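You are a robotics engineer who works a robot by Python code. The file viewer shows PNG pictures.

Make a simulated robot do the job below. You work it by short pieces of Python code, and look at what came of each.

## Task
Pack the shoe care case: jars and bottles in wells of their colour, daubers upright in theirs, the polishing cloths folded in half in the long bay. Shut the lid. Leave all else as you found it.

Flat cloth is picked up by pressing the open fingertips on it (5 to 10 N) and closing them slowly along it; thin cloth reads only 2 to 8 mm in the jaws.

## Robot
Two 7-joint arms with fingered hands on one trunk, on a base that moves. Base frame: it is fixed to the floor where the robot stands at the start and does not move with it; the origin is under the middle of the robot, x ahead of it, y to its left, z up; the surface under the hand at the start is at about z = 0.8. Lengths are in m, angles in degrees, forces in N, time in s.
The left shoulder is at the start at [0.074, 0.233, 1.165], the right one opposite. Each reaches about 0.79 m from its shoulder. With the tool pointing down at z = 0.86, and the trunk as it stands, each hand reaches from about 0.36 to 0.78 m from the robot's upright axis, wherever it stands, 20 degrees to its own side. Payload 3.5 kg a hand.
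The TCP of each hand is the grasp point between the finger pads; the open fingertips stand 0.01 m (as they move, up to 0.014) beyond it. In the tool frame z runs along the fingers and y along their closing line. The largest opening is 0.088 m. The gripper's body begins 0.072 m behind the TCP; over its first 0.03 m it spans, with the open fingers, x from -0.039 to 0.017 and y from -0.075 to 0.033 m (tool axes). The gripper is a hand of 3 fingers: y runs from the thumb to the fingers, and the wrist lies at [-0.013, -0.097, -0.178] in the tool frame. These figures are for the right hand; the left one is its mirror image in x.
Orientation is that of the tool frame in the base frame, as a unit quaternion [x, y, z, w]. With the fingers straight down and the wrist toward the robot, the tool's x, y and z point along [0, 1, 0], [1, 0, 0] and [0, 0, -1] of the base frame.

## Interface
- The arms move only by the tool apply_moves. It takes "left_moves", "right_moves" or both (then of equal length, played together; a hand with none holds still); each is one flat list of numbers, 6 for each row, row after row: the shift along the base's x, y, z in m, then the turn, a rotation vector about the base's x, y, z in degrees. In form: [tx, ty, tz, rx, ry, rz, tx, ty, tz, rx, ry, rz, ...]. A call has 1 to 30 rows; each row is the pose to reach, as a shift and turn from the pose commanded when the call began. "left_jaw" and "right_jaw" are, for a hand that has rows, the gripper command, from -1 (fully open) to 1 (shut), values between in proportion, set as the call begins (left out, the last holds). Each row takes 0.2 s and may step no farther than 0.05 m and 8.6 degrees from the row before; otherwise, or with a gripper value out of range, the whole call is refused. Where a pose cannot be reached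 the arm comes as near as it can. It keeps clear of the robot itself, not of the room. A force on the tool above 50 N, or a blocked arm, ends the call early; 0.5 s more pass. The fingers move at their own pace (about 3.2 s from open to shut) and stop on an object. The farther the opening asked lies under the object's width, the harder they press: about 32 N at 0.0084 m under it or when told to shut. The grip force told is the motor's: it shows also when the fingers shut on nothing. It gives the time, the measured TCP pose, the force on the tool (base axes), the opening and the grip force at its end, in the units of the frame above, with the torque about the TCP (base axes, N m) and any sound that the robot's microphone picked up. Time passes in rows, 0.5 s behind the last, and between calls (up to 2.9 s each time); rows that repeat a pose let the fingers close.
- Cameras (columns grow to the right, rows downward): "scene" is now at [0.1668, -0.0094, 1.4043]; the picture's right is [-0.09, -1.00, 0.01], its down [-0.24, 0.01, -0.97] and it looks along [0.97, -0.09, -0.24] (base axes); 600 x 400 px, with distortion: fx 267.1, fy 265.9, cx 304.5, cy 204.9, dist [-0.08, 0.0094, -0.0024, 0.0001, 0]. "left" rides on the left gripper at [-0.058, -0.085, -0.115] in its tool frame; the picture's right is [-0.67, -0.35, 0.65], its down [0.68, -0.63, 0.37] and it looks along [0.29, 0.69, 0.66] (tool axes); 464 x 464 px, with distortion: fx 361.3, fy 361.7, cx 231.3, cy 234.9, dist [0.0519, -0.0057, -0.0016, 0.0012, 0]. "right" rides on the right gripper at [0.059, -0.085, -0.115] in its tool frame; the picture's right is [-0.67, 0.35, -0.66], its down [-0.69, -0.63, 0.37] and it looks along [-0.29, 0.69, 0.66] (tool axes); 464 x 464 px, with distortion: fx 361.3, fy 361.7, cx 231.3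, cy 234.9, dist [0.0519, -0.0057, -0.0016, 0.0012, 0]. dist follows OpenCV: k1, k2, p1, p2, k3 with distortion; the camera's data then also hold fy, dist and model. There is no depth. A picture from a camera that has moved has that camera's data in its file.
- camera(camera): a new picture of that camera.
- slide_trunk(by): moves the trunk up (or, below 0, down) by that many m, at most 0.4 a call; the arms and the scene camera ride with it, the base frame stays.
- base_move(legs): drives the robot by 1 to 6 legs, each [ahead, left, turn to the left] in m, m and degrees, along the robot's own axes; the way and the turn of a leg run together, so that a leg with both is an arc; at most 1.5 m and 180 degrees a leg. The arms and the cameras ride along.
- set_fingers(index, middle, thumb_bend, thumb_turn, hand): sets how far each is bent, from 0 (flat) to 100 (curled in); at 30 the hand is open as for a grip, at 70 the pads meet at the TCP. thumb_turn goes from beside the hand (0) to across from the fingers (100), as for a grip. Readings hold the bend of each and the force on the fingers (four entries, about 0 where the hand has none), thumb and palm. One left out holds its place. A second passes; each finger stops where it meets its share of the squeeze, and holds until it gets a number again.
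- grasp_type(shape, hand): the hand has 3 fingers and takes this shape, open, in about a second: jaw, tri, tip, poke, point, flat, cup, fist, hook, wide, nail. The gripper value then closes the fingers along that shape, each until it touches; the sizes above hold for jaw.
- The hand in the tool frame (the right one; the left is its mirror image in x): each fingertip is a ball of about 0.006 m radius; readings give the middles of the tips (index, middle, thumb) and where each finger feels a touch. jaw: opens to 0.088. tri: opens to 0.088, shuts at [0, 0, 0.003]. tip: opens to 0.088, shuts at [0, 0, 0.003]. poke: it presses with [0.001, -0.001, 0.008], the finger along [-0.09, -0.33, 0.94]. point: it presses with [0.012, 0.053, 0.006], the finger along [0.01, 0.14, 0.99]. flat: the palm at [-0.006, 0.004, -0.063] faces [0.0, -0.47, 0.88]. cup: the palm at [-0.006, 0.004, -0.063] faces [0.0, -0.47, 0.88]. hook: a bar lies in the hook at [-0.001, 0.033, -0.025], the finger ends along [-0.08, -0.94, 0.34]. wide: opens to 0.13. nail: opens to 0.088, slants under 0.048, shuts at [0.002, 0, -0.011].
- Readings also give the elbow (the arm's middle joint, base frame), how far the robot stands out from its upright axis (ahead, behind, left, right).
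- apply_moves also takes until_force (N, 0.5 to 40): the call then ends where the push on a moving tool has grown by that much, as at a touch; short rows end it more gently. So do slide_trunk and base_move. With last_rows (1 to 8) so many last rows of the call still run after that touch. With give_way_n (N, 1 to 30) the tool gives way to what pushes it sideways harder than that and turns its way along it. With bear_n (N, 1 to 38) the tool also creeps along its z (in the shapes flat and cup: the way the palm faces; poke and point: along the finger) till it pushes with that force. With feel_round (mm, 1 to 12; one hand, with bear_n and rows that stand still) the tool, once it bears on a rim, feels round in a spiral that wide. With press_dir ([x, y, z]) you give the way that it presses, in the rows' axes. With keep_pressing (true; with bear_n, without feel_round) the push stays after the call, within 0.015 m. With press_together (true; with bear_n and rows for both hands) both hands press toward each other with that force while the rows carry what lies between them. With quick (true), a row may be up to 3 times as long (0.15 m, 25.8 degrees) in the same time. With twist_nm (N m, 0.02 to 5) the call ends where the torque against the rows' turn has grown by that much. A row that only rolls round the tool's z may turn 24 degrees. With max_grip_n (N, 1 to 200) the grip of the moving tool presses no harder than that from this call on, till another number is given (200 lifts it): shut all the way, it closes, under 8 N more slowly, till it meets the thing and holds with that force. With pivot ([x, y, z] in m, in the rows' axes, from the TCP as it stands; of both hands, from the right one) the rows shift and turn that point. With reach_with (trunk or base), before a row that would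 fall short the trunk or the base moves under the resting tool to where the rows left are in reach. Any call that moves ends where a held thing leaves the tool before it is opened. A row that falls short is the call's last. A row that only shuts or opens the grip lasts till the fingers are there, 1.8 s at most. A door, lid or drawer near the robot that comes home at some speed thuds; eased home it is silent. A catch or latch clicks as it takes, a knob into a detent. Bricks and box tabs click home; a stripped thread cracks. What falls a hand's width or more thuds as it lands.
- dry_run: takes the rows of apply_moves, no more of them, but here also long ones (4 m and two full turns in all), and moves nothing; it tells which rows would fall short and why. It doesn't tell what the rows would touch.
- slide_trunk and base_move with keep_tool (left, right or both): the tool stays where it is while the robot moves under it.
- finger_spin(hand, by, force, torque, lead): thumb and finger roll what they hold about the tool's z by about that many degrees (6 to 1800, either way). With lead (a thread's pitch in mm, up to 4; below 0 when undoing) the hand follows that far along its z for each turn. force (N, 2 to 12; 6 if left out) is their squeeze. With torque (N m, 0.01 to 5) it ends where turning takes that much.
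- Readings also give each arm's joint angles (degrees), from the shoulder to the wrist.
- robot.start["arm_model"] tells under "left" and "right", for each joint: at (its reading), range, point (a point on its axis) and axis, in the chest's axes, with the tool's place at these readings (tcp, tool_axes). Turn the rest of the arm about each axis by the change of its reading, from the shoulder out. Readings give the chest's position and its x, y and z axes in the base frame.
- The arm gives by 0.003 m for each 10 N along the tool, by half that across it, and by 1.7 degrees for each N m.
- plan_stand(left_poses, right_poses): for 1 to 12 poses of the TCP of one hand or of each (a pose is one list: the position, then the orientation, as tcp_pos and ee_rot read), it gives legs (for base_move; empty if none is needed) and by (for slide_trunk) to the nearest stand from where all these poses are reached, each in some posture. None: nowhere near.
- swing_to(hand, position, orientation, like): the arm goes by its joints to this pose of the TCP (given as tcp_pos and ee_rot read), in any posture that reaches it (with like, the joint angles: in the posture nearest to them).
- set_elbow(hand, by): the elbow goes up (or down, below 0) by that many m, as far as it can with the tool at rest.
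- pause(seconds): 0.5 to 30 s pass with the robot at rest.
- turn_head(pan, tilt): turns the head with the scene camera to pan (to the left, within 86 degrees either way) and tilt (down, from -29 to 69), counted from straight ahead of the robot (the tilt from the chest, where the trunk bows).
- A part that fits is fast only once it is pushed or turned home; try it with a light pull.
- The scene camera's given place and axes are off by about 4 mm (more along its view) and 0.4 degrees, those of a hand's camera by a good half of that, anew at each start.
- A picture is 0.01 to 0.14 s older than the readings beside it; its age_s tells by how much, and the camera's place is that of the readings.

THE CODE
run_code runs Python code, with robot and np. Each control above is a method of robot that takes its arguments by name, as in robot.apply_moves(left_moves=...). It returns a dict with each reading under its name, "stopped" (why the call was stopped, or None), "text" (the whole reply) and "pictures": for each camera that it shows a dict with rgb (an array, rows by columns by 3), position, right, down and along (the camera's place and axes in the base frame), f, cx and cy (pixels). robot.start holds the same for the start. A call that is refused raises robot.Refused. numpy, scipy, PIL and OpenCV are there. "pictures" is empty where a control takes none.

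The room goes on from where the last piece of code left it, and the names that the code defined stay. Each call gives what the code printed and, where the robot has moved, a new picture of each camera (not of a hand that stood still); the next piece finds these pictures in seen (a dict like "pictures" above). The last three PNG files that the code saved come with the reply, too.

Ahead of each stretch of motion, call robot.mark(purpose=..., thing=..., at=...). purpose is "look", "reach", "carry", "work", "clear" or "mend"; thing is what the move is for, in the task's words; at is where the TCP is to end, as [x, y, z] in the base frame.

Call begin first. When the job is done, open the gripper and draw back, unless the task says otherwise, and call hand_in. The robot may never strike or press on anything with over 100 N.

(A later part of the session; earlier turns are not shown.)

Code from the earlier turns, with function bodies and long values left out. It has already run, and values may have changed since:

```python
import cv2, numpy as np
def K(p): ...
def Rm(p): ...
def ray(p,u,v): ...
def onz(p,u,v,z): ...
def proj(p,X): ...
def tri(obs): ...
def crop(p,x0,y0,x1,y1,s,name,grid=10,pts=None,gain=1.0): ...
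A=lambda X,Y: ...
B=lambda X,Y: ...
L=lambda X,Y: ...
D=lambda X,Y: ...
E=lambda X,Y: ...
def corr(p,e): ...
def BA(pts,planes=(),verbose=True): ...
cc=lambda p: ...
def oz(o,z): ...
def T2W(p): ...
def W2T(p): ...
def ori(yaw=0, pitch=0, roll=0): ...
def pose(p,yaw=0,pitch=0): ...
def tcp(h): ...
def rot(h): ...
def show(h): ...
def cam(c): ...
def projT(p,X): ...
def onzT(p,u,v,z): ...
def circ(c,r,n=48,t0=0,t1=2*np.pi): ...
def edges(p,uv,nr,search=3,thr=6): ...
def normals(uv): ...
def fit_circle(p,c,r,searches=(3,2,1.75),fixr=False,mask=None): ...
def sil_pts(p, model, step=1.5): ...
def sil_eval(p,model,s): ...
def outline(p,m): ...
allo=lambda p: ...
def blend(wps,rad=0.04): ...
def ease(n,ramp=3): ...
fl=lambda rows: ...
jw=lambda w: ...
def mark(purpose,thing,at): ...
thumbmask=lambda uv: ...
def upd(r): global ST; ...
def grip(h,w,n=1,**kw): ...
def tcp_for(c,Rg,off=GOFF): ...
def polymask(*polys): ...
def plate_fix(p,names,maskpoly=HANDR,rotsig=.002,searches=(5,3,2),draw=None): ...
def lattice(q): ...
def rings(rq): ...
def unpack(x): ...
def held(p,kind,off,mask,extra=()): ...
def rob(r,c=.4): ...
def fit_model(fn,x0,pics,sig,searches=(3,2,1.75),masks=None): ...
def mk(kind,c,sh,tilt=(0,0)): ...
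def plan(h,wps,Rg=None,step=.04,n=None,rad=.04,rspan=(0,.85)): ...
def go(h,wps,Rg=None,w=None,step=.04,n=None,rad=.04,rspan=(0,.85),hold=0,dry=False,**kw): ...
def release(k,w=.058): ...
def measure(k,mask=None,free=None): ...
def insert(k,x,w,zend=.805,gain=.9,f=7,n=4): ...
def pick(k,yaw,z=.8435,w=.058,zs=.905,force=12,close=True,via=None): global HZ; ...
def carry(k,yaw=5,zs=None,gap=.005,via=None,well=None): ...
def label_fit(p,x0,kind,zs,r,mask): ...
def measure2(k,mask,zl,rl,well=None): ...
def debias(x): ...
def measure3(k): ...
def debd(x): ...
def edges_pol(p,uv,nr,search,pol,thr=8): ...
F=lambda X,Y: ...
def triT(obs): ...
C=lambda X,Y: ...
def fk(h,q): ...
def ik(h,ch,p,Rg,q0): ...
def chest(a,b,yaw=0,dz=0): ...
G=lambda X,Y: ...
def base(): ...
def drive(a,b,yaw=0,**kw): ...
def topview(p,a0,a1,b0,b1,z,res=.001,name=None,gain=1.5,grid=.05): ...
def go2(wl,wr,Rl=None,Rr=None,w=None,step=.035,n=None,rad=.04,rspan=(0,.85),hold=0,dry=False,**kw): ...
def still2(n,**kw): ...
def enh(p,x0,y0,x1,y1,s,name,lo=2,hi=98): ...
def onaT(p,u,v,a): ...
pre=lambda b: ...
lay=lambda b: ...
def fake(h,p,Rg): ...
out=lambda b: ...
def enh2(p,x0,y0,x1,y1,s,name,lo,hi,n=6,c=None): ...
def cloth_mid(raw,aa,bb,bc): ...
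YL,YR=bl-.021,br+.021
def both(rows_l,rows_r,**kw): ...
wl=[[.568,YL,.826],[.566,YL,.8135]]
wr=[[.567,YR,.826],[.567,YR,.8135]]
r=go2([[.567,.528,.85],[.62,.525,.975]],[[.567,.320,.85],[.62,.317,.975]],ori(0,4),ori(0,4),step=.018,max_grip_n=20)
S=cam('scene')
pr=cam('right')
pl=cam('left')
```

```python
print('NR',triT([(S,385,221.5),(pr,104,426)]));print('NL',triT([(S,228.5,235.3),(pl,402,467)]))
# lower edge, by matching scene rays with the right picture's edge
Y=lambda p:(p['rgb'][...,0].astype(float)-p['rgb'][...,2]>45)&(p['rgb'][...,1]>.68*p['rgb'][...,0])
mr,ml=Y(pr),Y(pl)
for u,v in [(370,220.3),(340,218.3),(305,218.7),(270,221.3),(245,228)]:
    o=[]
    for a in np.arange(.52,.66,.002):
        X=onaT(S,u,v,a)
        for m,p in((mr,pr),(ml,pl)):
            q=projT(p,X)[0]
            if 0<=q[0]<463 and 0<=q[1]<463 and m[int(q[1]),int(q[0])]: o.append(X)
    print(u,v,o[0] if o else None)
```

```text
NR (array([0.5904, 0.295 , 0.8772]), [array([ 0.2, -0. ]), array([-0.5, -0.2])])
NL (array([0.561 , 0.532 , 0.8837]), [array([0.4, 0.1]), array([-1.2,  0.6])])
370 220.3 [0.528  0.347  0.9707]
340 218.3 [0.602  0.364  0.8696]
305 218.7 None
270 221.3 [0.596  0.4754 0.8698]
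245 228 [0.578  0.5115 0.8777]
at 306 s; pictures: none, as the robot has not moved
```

```python
BL,BR=.522,.3135
wl=[[.72,BL,.99],[.88,BL,.985],[.895,BL,.945]];wr=[[.72,BR,.99],[.88,BR,.985],[.897,BR,.945]]
d=go2(wl,wr,ori(0,28),ori(0,24),dry=True);print(d[:200]);assert 'every row' in d
r=go2(wl,wr,ori(0,28),ori(0,24),step=.024,rad=.03)
S=cam('scene');pr=cam('right');pl=cam('left');crop(S,220,60,400,190,6,'a.png',gain=1.8)
```

```text
every row is in reach
left fingertips at the last pose, as now bent (base frame): [[1.031, 0.159, 0.946], [1.029, 0.175, 0.944], [1.021, 0.165, 0.945]]
right fingertips at the last pose, as now bent (
left T [0.8947 0.5209 0.9456] rv [  0.2 -28.3  -0.2] F [1.1 0.1 1.2] w 0.0008 g 20.6 ff [0.0, 0.0, 0.0, 0.1, 0.0, 0.0] q [103.9, 45.7, -77.6, 78.1, 51.8, -66.9, 94.2] elb [0.5308 0.749  1.071 ] t 310.3
right T [0.8977 0.3135 0.9443] rv [ -0.3 -23.7  -0.1] F [-2.7 -0.1 -0.1] w 0.0082 g 20.2 ff [0.1, 0.0, 0.0, 0.1, 0.1, 0.1] q [109.9, 47.0, -86.4, 75.0, -152.1, 61.8, -122.3] elb [0.5279 0.1009 1.098 ] t 310.3
at 311 s; pictures: scene, right, left, a.png
```

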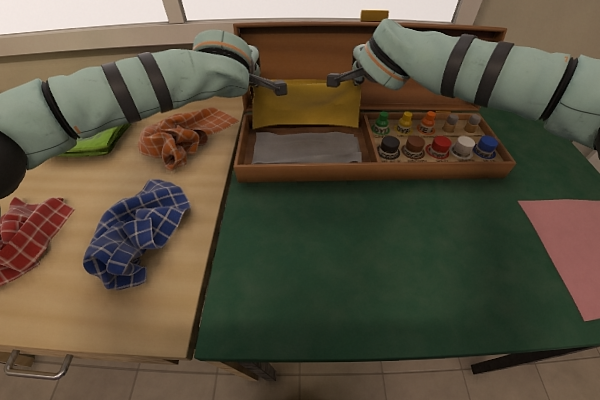

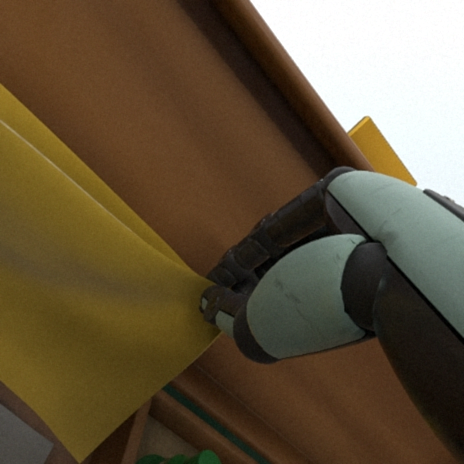

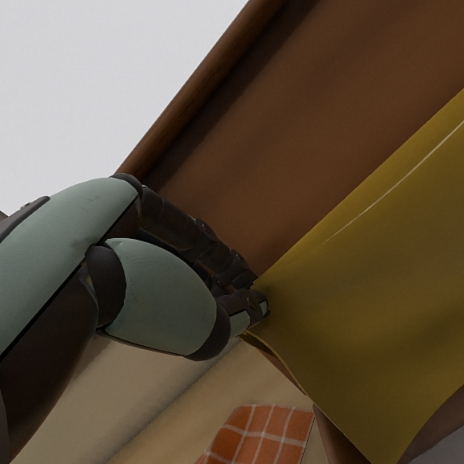

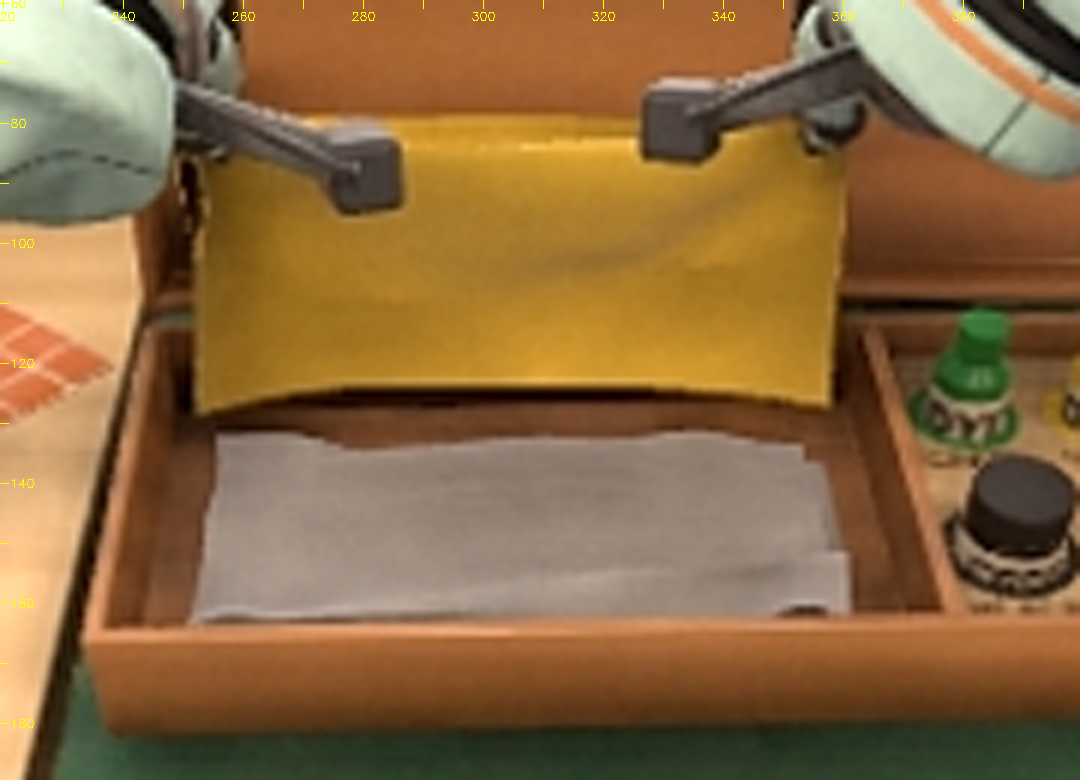

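```python
show('left'); show('right')
ps=cam('scene'); pl=cam('left'); pr=cam('right')
from PIL import Image
Image.fromarray(np.asarray(ps['rgb']).astype('uint8')).resize((1200,800),Image.LANCZOS).save('s_now.png')
im=np.concatenate([np.asarray(pl['rgb']),np.asarray(pr['rgb'])],1).astype('uint8')
Image.fromarray(im).resize((1392,696),Image.LANCZOS).save('h_now.png')
```

```text
left T [0.8947 0.5209 0.9456] rv [  0.2 -28.3  -0.2] F [1.1 0.1 1.2] w 0.0008 g 20.6 ff [0.0, 0.0, 0.0, 0.1, 0.0, 0.0] q [103.9, 45.7, -77.6, 78.1, 51.8, -66.9, 94.2] elb [0.5308 0.749  1.071 ] t 310.3
right T [0.8977 0.3135 0.9443] rv [ -0.3 -23.7  -0.1] F [-2.7 -0.1 -0.1] w 0.0082 g 20.2 ff [0.1, 0.0, 0.0, 0.1, 0.1, 0.1] q [109.9, 47.0, -86.4, 75.0, -152.1, 61.8, -122.3] elb [0.5279 0.1009 1.098 ] t 310.3
at 311 s; pictures: s_now.png, h_now.png
```

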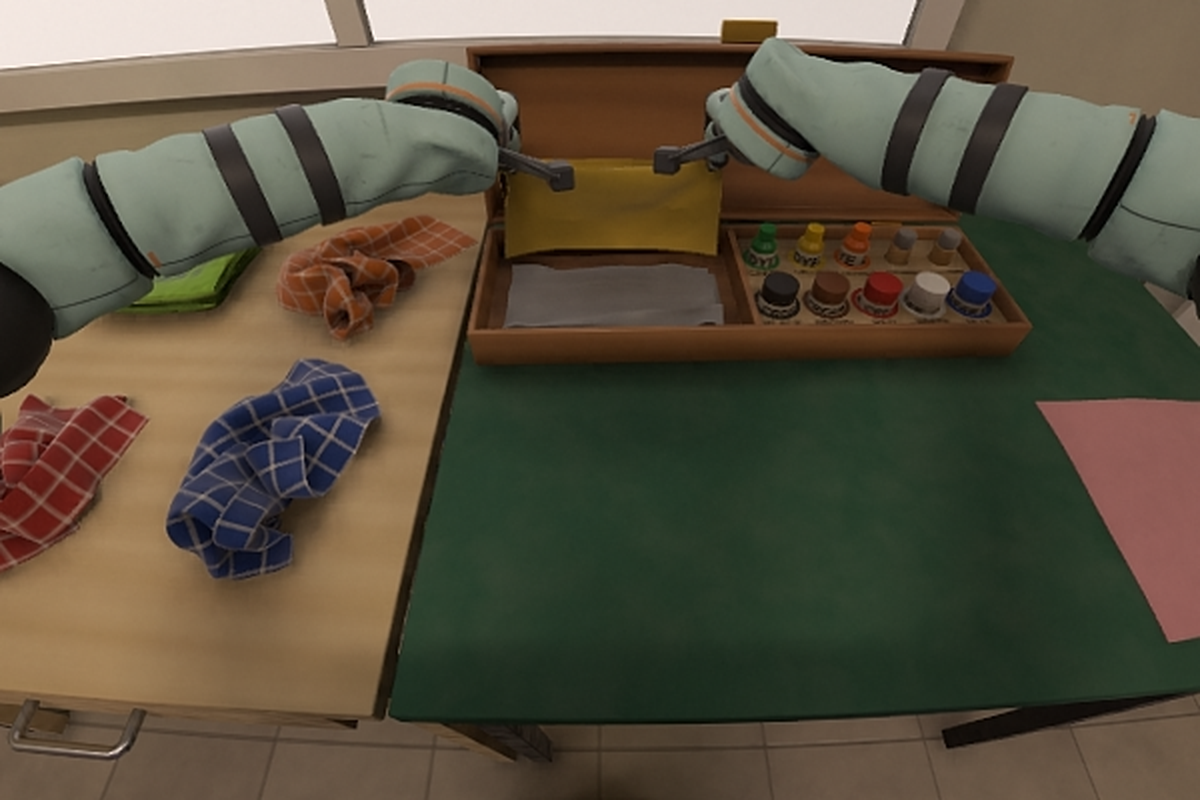

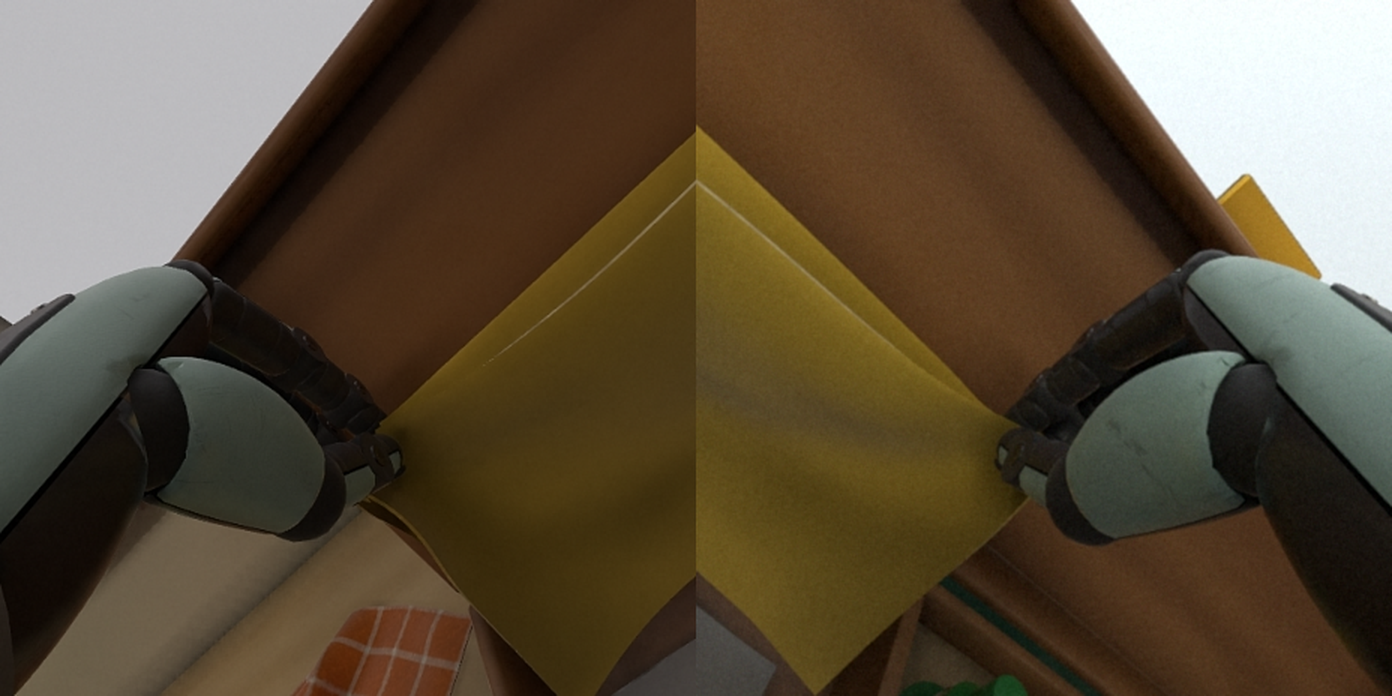

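```python
crop(ps,225,60,385,185,7,'c1.png',gain=1.7)
crop(pl,232,232,464,464,4,'c2.png',gain=2.2)
crop(pr,0,232,232,464,4,'c3.png',gain=1.8)
```

```text
at 311 s; pictures: c1.png, c2.png, c3.png
```

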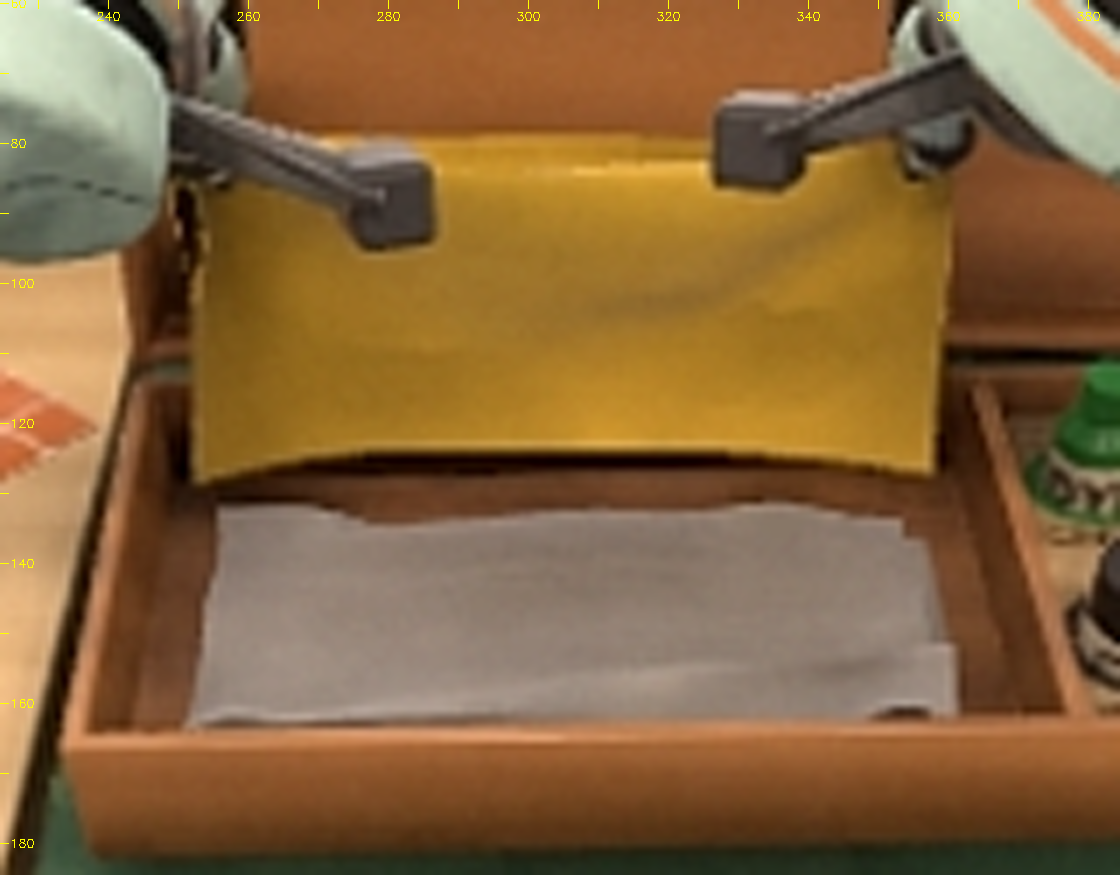

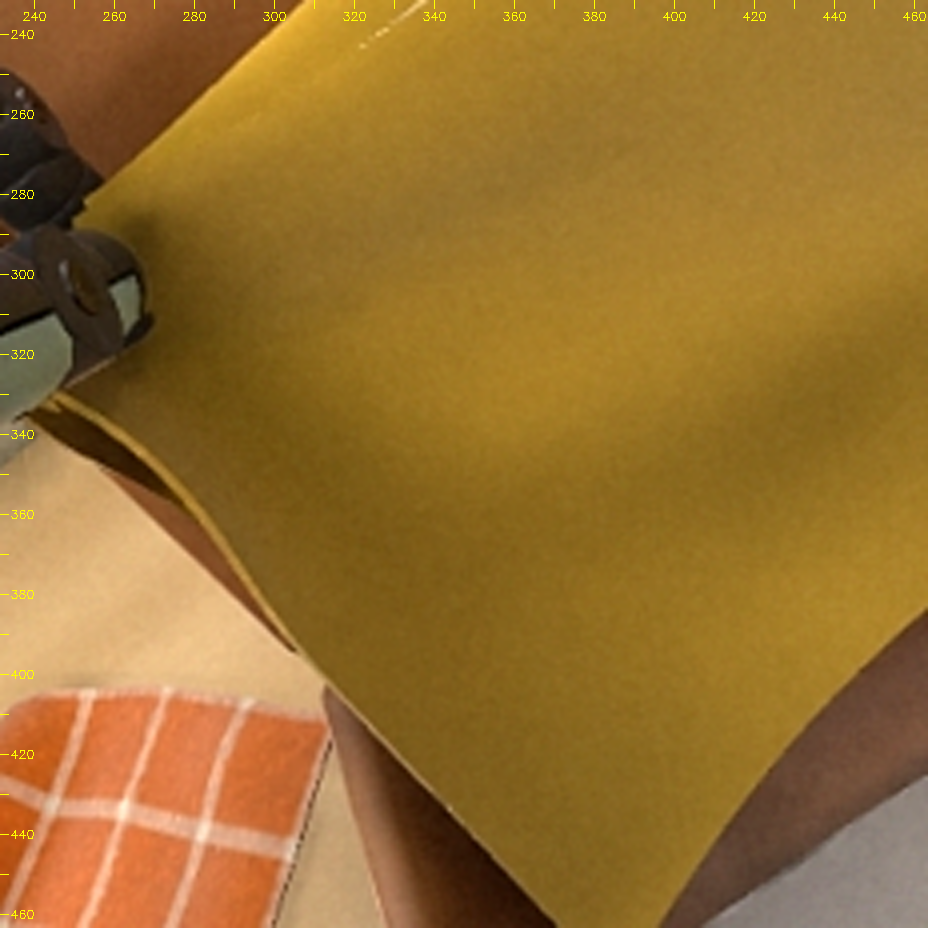

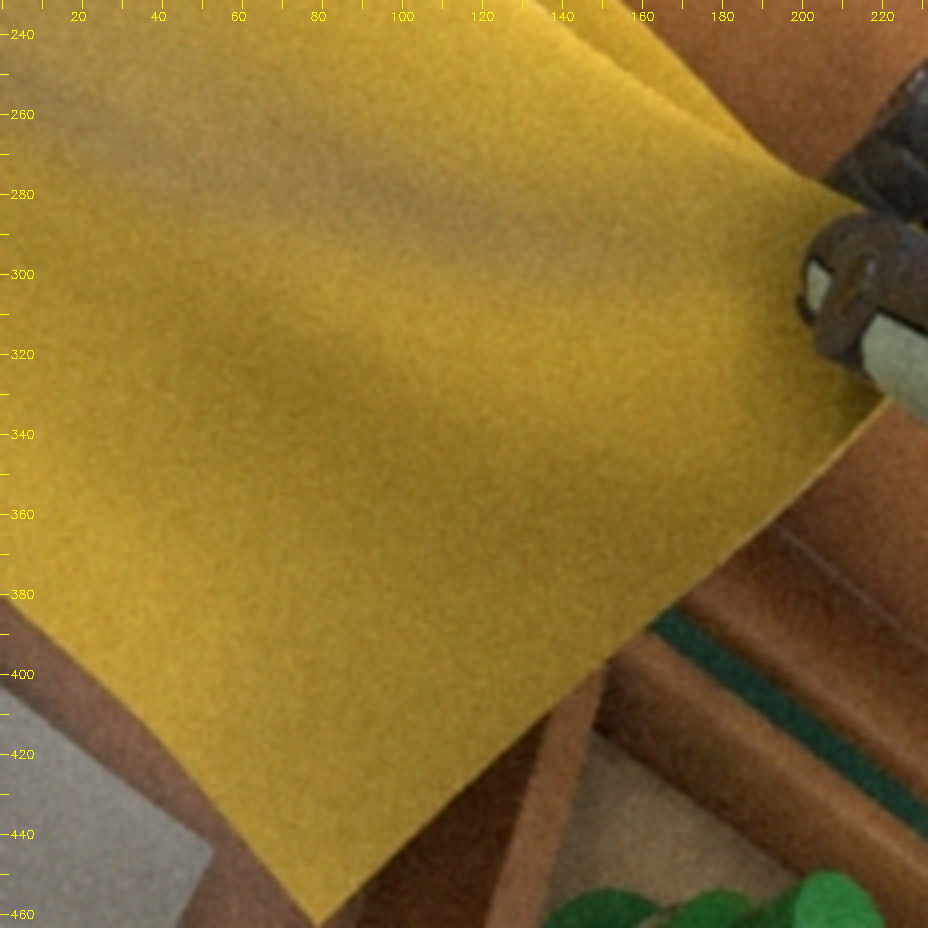

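```python
print(triT([(ps,358,126.8),(pr,79,463)]))
print(triT([(ps,252.5,128.5),(pl,384,476)]))
for a in (.87,.88,.89,.90,.91): print(a,onaT(ps,305,124,a),onaT(ps,305,78.5,a),onaT(ps,305,83.5,a))
print(go2([[.897,BL,.925],[.888,BL,.908],[.865,BL,.886],[.835,BL,.86],[.805,BL,.836]],[[.90,BR,.925],[.891,BR,.908],[.868,BR,.886],[.839,BR,.86],[.810,BR,.836]],ori(0,3),ori(0,3),step=.011,rspan=(.4,1),dry=True))
```

```text
(array([0.8787, 0.2967, 0.8476]), [array([-0.3,  0.1]), array([1.6, 0.2])])
(array([0.8786, 0.5403, 0.842 ]), [array([0.5, 0.3]), array([-2.9, -0. ])])
0.87 [0.87   0.4191 0.8609] [0.87   0.4196 0.9669] [0.87   0.4196 0.9566]
0.88 [0.88   0.4191 0.8539] [0.88   0.4196 0.962 ] [0.88   0.4195 0.9515]
0.89 [0.89   0.419  0.8469] [0.89   0.4195 0.9571] [0.89   0.4195 0.9463]
0.9 [0.9    0.4189 0.8399] [0.9    0.4194 0.9522] [0.9    0.4194 0.9412]
0.91 [0.91   0.4189 0.8329] [0.91   0.4194 0.9472] [0.91   0.4193 0.9361]
every row is in reach
left fingertips at the last pose, as now bent (base frame): [[0.948, 0.193, 0.832], [0.945, 0.208, 0.833], [0.937, 0.198, 0.835]]
right fingertips at the last pose, as now bent (base frame): [[0.882, -0.002, 0.833], [0.874, -0.011, 0.836], [0.871, 0.001, 0.839]]
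at 311 s; pictures: scene
```

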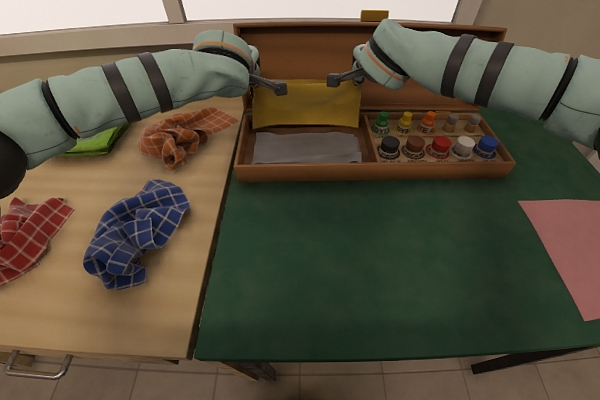

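```python
pth=[(.899,.934),(.908,.920),(.895,.905),(.868,.888),(.836,.863),(.803,.837)]
wl=[[a,BL,z] for a,z in pth]; wr=[[a+.005,BR,z] for a,z in pth]
t=go2(wl,wr,ori(0,3),ori(0,3),step=.011,rad=.012,rspan=(.4,1),dry=True);print(t[:120])
if 'every row' in t:
    mark('carry','yellow polishing cloth into the long bay',wr[-1])
    r=go2(wl,wr,ori(0,3),ori(0,3),step=.011,rad=.012,rspan=(.4,1))
    print(r['stopped'])
    ps=cam('scene');pl=cam('left');pr=cam('right')
    crop(ps,215,70,395,195,6,'c1.png',gain=1.7)
```

```text
every row is in reach
left fingertips at the last pose, as now bent (base frame): [[0.946, 0.194, 0.833], [0.943, 0.209,
left T [0.8025 0.5223 0.8369] rv [ 0.1 -2.9 -0.1] F [0.5 0.1 1.3] w 0.0004 g 19.7 ff [0.0, 0.0, 0.0, 0.0, 0.1, 0.0] q [100.2, 48.0, -80.9, 87.0, 76.3, -76.2, 93.0] elb [0.5253 0.7661 1.054 ] t 314.4
right T [0.8081 0.313  0.8374] rv [-0.  -3.3 -0. ] F [-0.8  0.2  2.1] w 0.0082 g 20.0 ff [0.1, 0.0, 0.1, 0.1, 0.0, 0.0] q [105.3, 50.0, -89.6, 86.9, -140.8, 69.1, -125.0] elb [0.5231 0.0797 1.078 ] t 314.4
None
at 314 s; pictures: scene, right, left, c1.png
```

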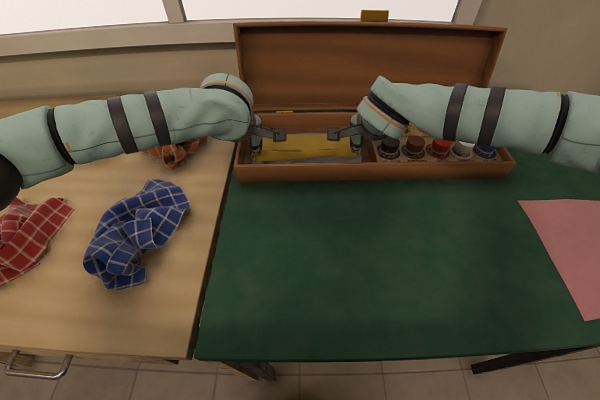

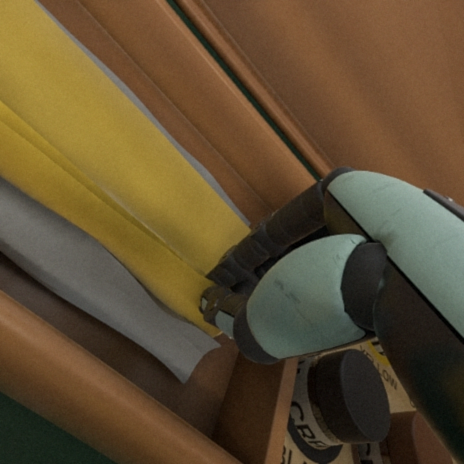

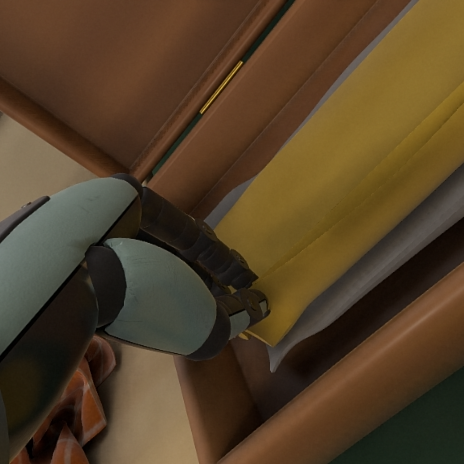

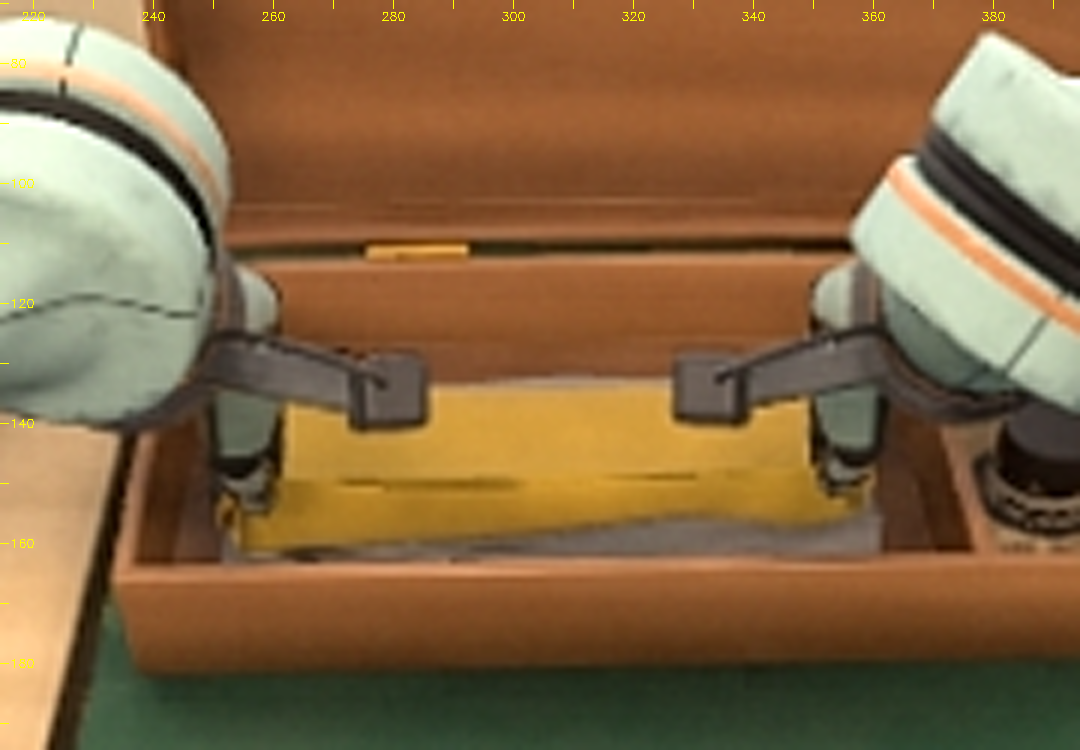

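```python
topview(pr,.73,.95,.25,.46,.818,res=.0003,name='tr.png',grid=.02);topview(pl,.73,.95,.37,.58,.818,res=.0003,name='tl.png',grid=.02,gain=1.9)
None
```

```text
at 314 s; pictures: tr.png, tl.png
```

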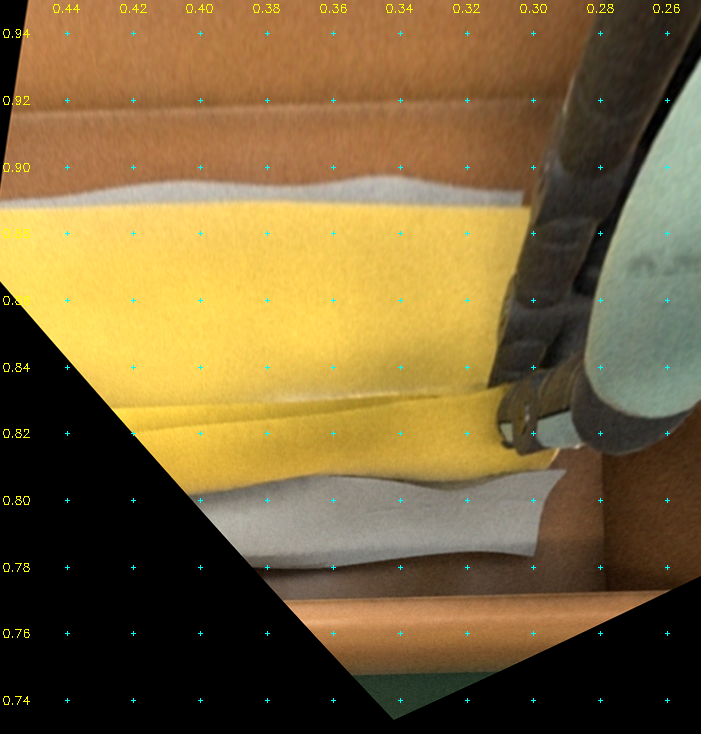

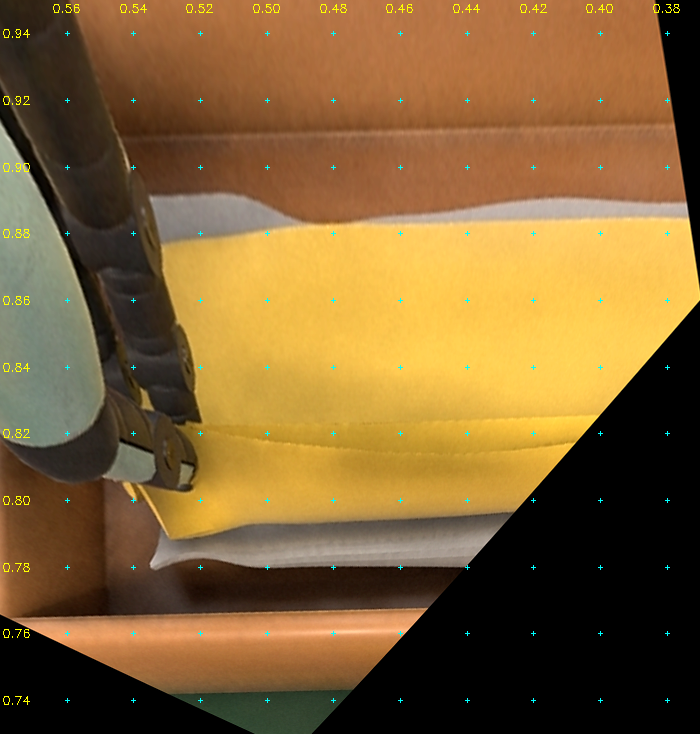

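```python
crop(pl,200,230,380,400,5,'c2.png',gain=2.0)
crop(pr,90,230,270,400,5,'c3.png',gain=1.6)
print(go2([[.788,BL,.831]],[[.793,BR,.831]],ori(0,-15),ori(0,-15),step=.011,rspan=(0,1),dry=True))
print([ (j['range']) for j in robot.start['arm_model']['left']['joints']] if 'joints' in robot.start['arm_model']['left'] else robot.start['arm_model']['left'])
```

```text
every row is in reach
left fingertips at the last pose, as now bent (base frame): [[0.931, 0.199, 0.824], [0.928, 0.214, 0.828], [0.922, 0.203, 0.831]]
right fingertips at the last pose, as now bent (base frame): [[0.865, 0.005, 0.824], [0.858, -0.004, 0.827], [0.856, 0.008, 0.832]]
{'at': [107.12, 62.58, -64.92, 126.16, 115.81, -113.38, 124.41], 'range': [[-66.0, 170.0], [-23.0, 147.0], [-147.0, 147.0], [2.0, 144.0], [-164.0, 164.0], [-164.0, 164.0], [-172.0, 172.0]], 'point': [[0.0367, 0.1738, 0.0007], [0.0557, 0.2336, 0.0254], [0.1162, 0.2895, 0.0624], [0.2716, 0.3974, 0.1597], [0.2956, 0.3072, 0.1819], [0.2957, 0.1133, 0.195], [0.3348, 0.1133, 0.1563]], 'axis': [[0.0007, -0.9555, -0.2949], [-0.297, -0.2818, 0.9124], [-0.67, -0.6193, -0.4094], [0.5574, -0.0555, -0.8284], [-0.0005, 0.9977, -0.0672], [-0.8576, 0.4904, -0.1547], [-0.7104, -0.0004, 0.7038]], 'slides': [False, False, False, False, False, False, False], 'tcp': [0.4172, 0.1007, 0.0329], 'tool_axes': [[0.001, 1.0, 0.0016], [0.9896, -0.0012, 0.1438], [0.1438, 0.0014, -0.9896]]}
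at 314 s; pictures: scene, c2.png, c3.png
```

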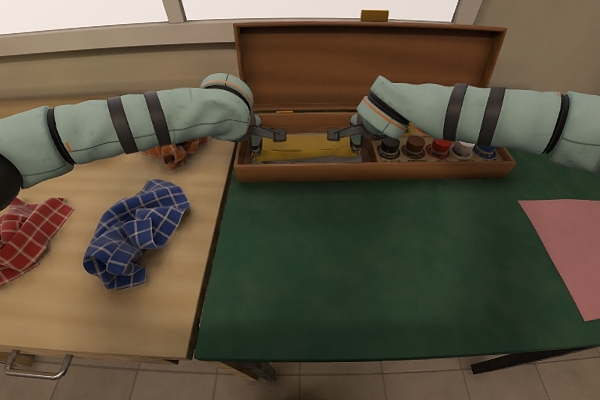

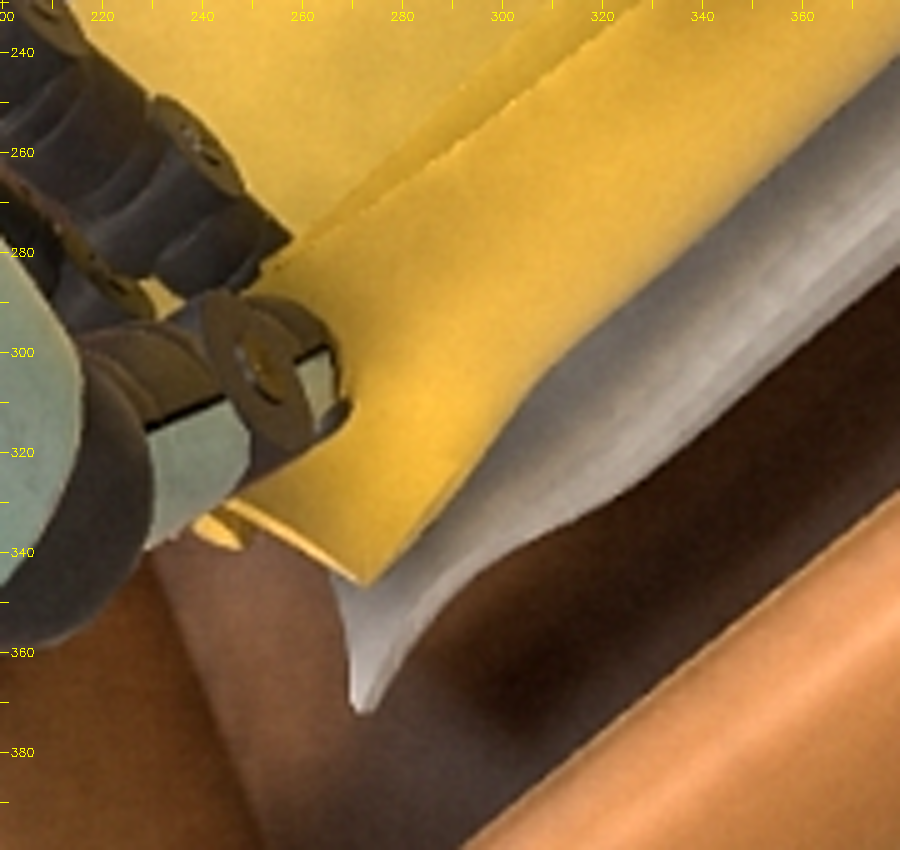

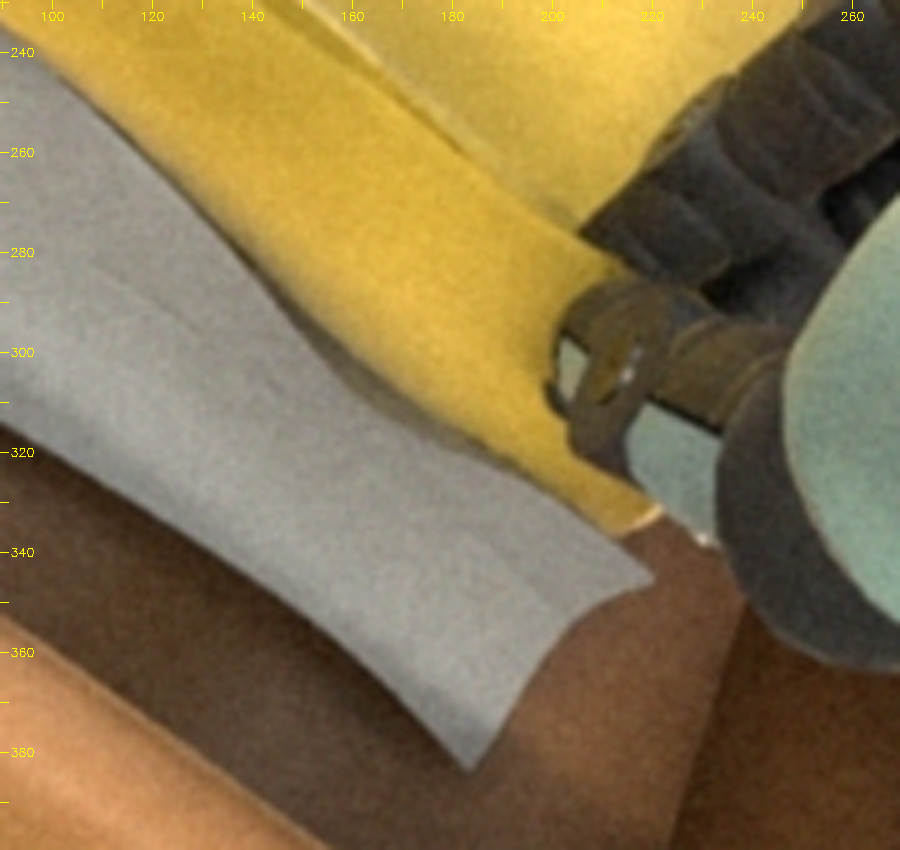

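```python
mark('clear','yellow polishing cloth',[.75,.30,.925])
r=still2(1,left_jaw=jw(.016),right_jaw=jw(.016),max_grip_n=200)
if r['left_gripper_width']>.011 and r['right_gripper_width']>.011:
    r=go2([[.803,BL,.885],[.75,.535,.925]],[[.81,BR,.885],[.75,.30,.925]],ori(0,-20),ori(0,-20),step=.02,rad=.03,rspan=(.3,1))
    print(r['stopped'])
    ps=cam('scene');pl=cam('left');pr=cam('right')
    topview(pr,.73,.95,.25,.46,.818,res=.0003,name='tr.png',grid=.02);topview(pl,.73,.95,.37,.58,.818,res=.0003,name='tl.png',grid=.02,gain=1.9)
    crop(ps,215,70,395,195,6,'c1.png',gain=1.7)
```

```text
left T [0.8027 0.5224 0.8371] rv [ 0.1 -2.9 -0.1] F [0.4 0.5 1.3] w 0.016 g 0.1 ff [0.0, 0.0, 0.0, 0.1, 0.0, 0.0] q [100.2, 48.0, -80.9, 87.0, 76.3, -76.2, 93.0] elb [0.5253 0.7661 1.054 ] t 315.7
right T [0.8082 0.3129 0.8374] rv [-0.  -3.3 -0. ] F [-1.  -0.2  2. ] w 0.0152 g 0.1 ff [0.0, 0.1, 0.0, 0.1, 0.0, 0.1] q [105.3, 50.0, -89.5, 86.9, -140.7, 69.1, -125.0] elb [0.5231 0.0797 1.078 ] t 315.7
[[-0.0052, 0.0141, 0.003], [0.0091, 0.0135, 0.0025], [-0.0008, -0.0155, 0.0034]] [[0.0052, 0.0145, 0.0036], [-0.0099, 0.0142, 0.0028], [0.0001, -0.0151, 0.0032]]
left T [0.7497 0.5357 0.9249] rv [-0.2 20.3  0.3] F [-1.6 -2.  -0.8] w 0.0152 g 0.1 ff [0.0, 0.0, 0.1, 0.0, 0.0, 0.0] q [111.1, 50.0, -77.9, 78.9, 118.5, -98.9, 84.3] elb [0.5202 0.7599 1.111 ] t 317.9
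right T [0.7497 0.3004 0.9259] rv [ 0.2 20.   0.2] F [ 0.7 -0.3 -0.3] w 0.0152 g 0.0 ff [0.0, 0.0, 0.0, 0.0, 0.0, 0.0] q [117.1, 52.8, -88.6, 80.2, -111.9, 90.4, -153.9] elb [0.5113 0.0827 1.137 ] t 317.9
None
at 318 s; pictures: scene, right, left, tr.png, tl.png, c1.png
```

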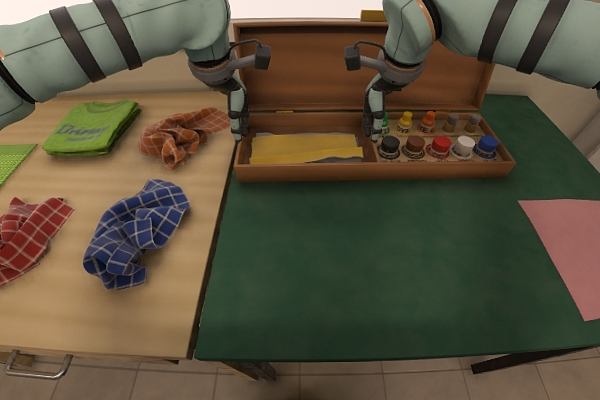

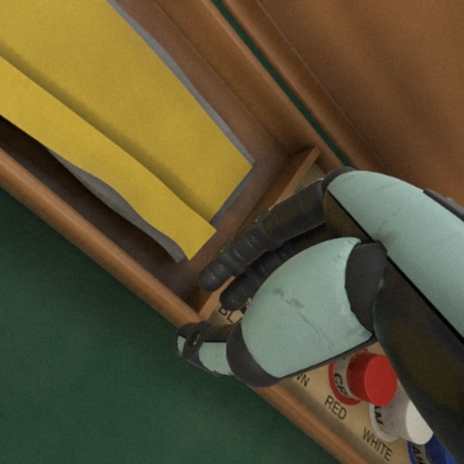

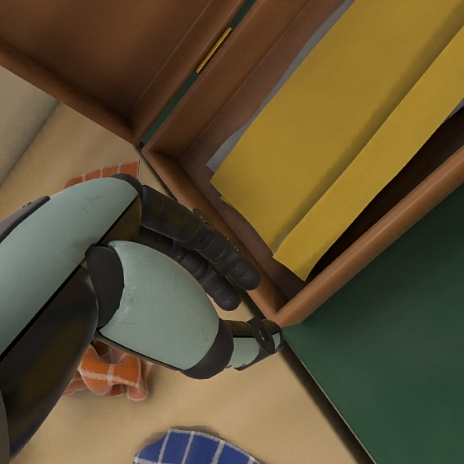

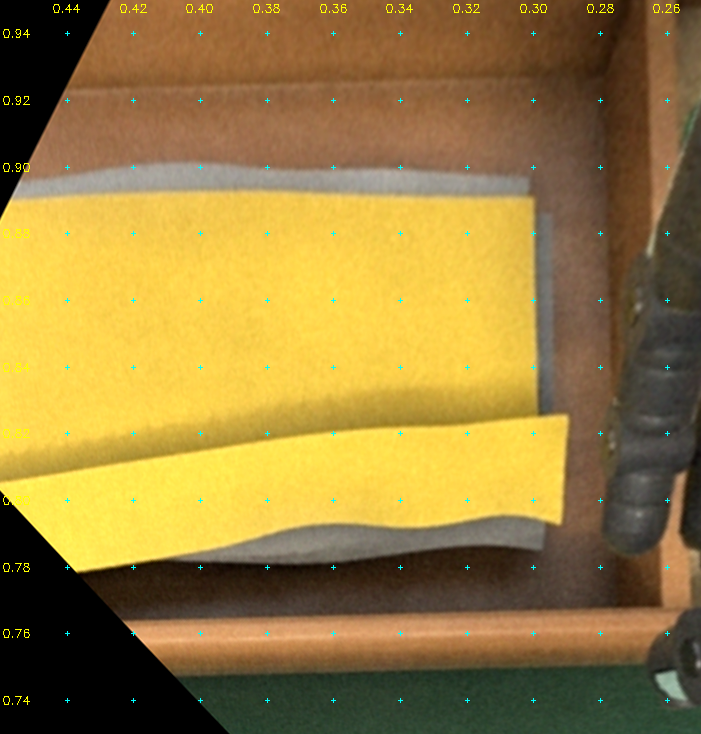

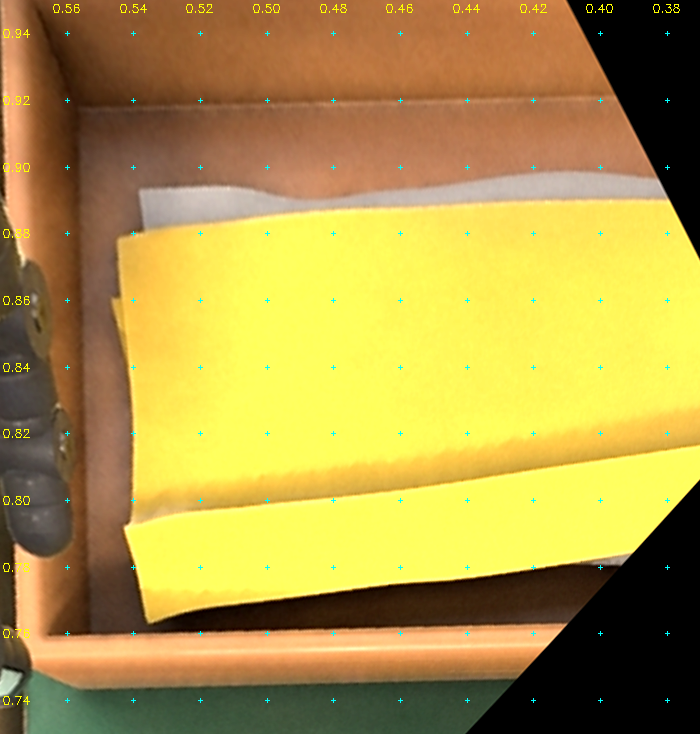

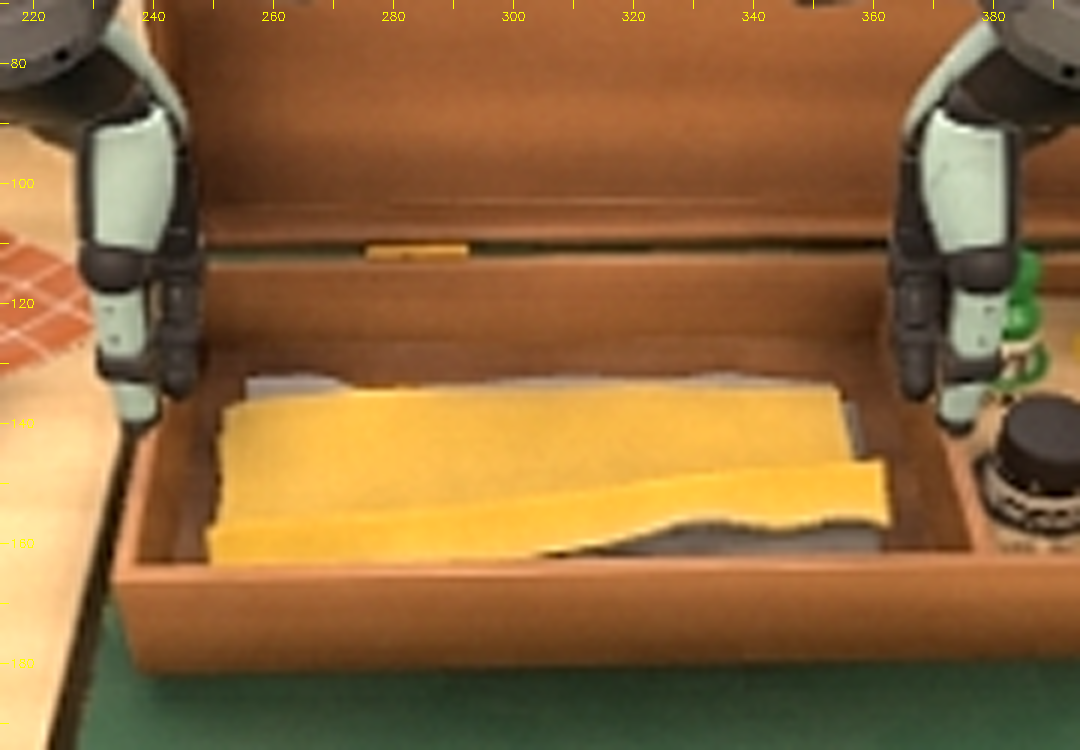

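```python
crop(pl,195,160,345,300,6,'c2.png',gain=1.5)
crop(pr,140,140,290,280,6,'c3.png',gain=1.3)
print('R band top',triT([(ps,361.5,146.5),(pr,216,230)]))
print('R band low',triT([(ps,362.5,157),(pr,189,260)]))
print('L band top',triT([(ps,249,157),(pl,273,256)]))
print('R far',triT([(ps,354,134.5),(pr,253,166)]))
print('L far',triT([(ps,251.5,137.5),(pl,210,181)]))
Y1=(ps,pl,pr)
```

```text
R band top (array([0.814 , 0.2964, 0.8423]), [array([-0.1,  0. ]), array([0.3, 0.3])])
R band low (array([0.7866, 0.2967, 0.8364]), [array([ 0., -0.]), array([0., 0.])])
L band top (array([0.7856, 0.5377, 0.8368]), [array([0.3, 0. ]), array([-0.7,  0.6])])
R far (array([0.8958, 0.2983, 0.8125]), [array([-0., -0.]), array([0., 0.])])
L far (array([0.8807, 0.5467, 0.8144]), [array([0.6, 0.1]), array([-1.3,  1.2])])
at 318 s; pictures: c2.png, c3.png
```

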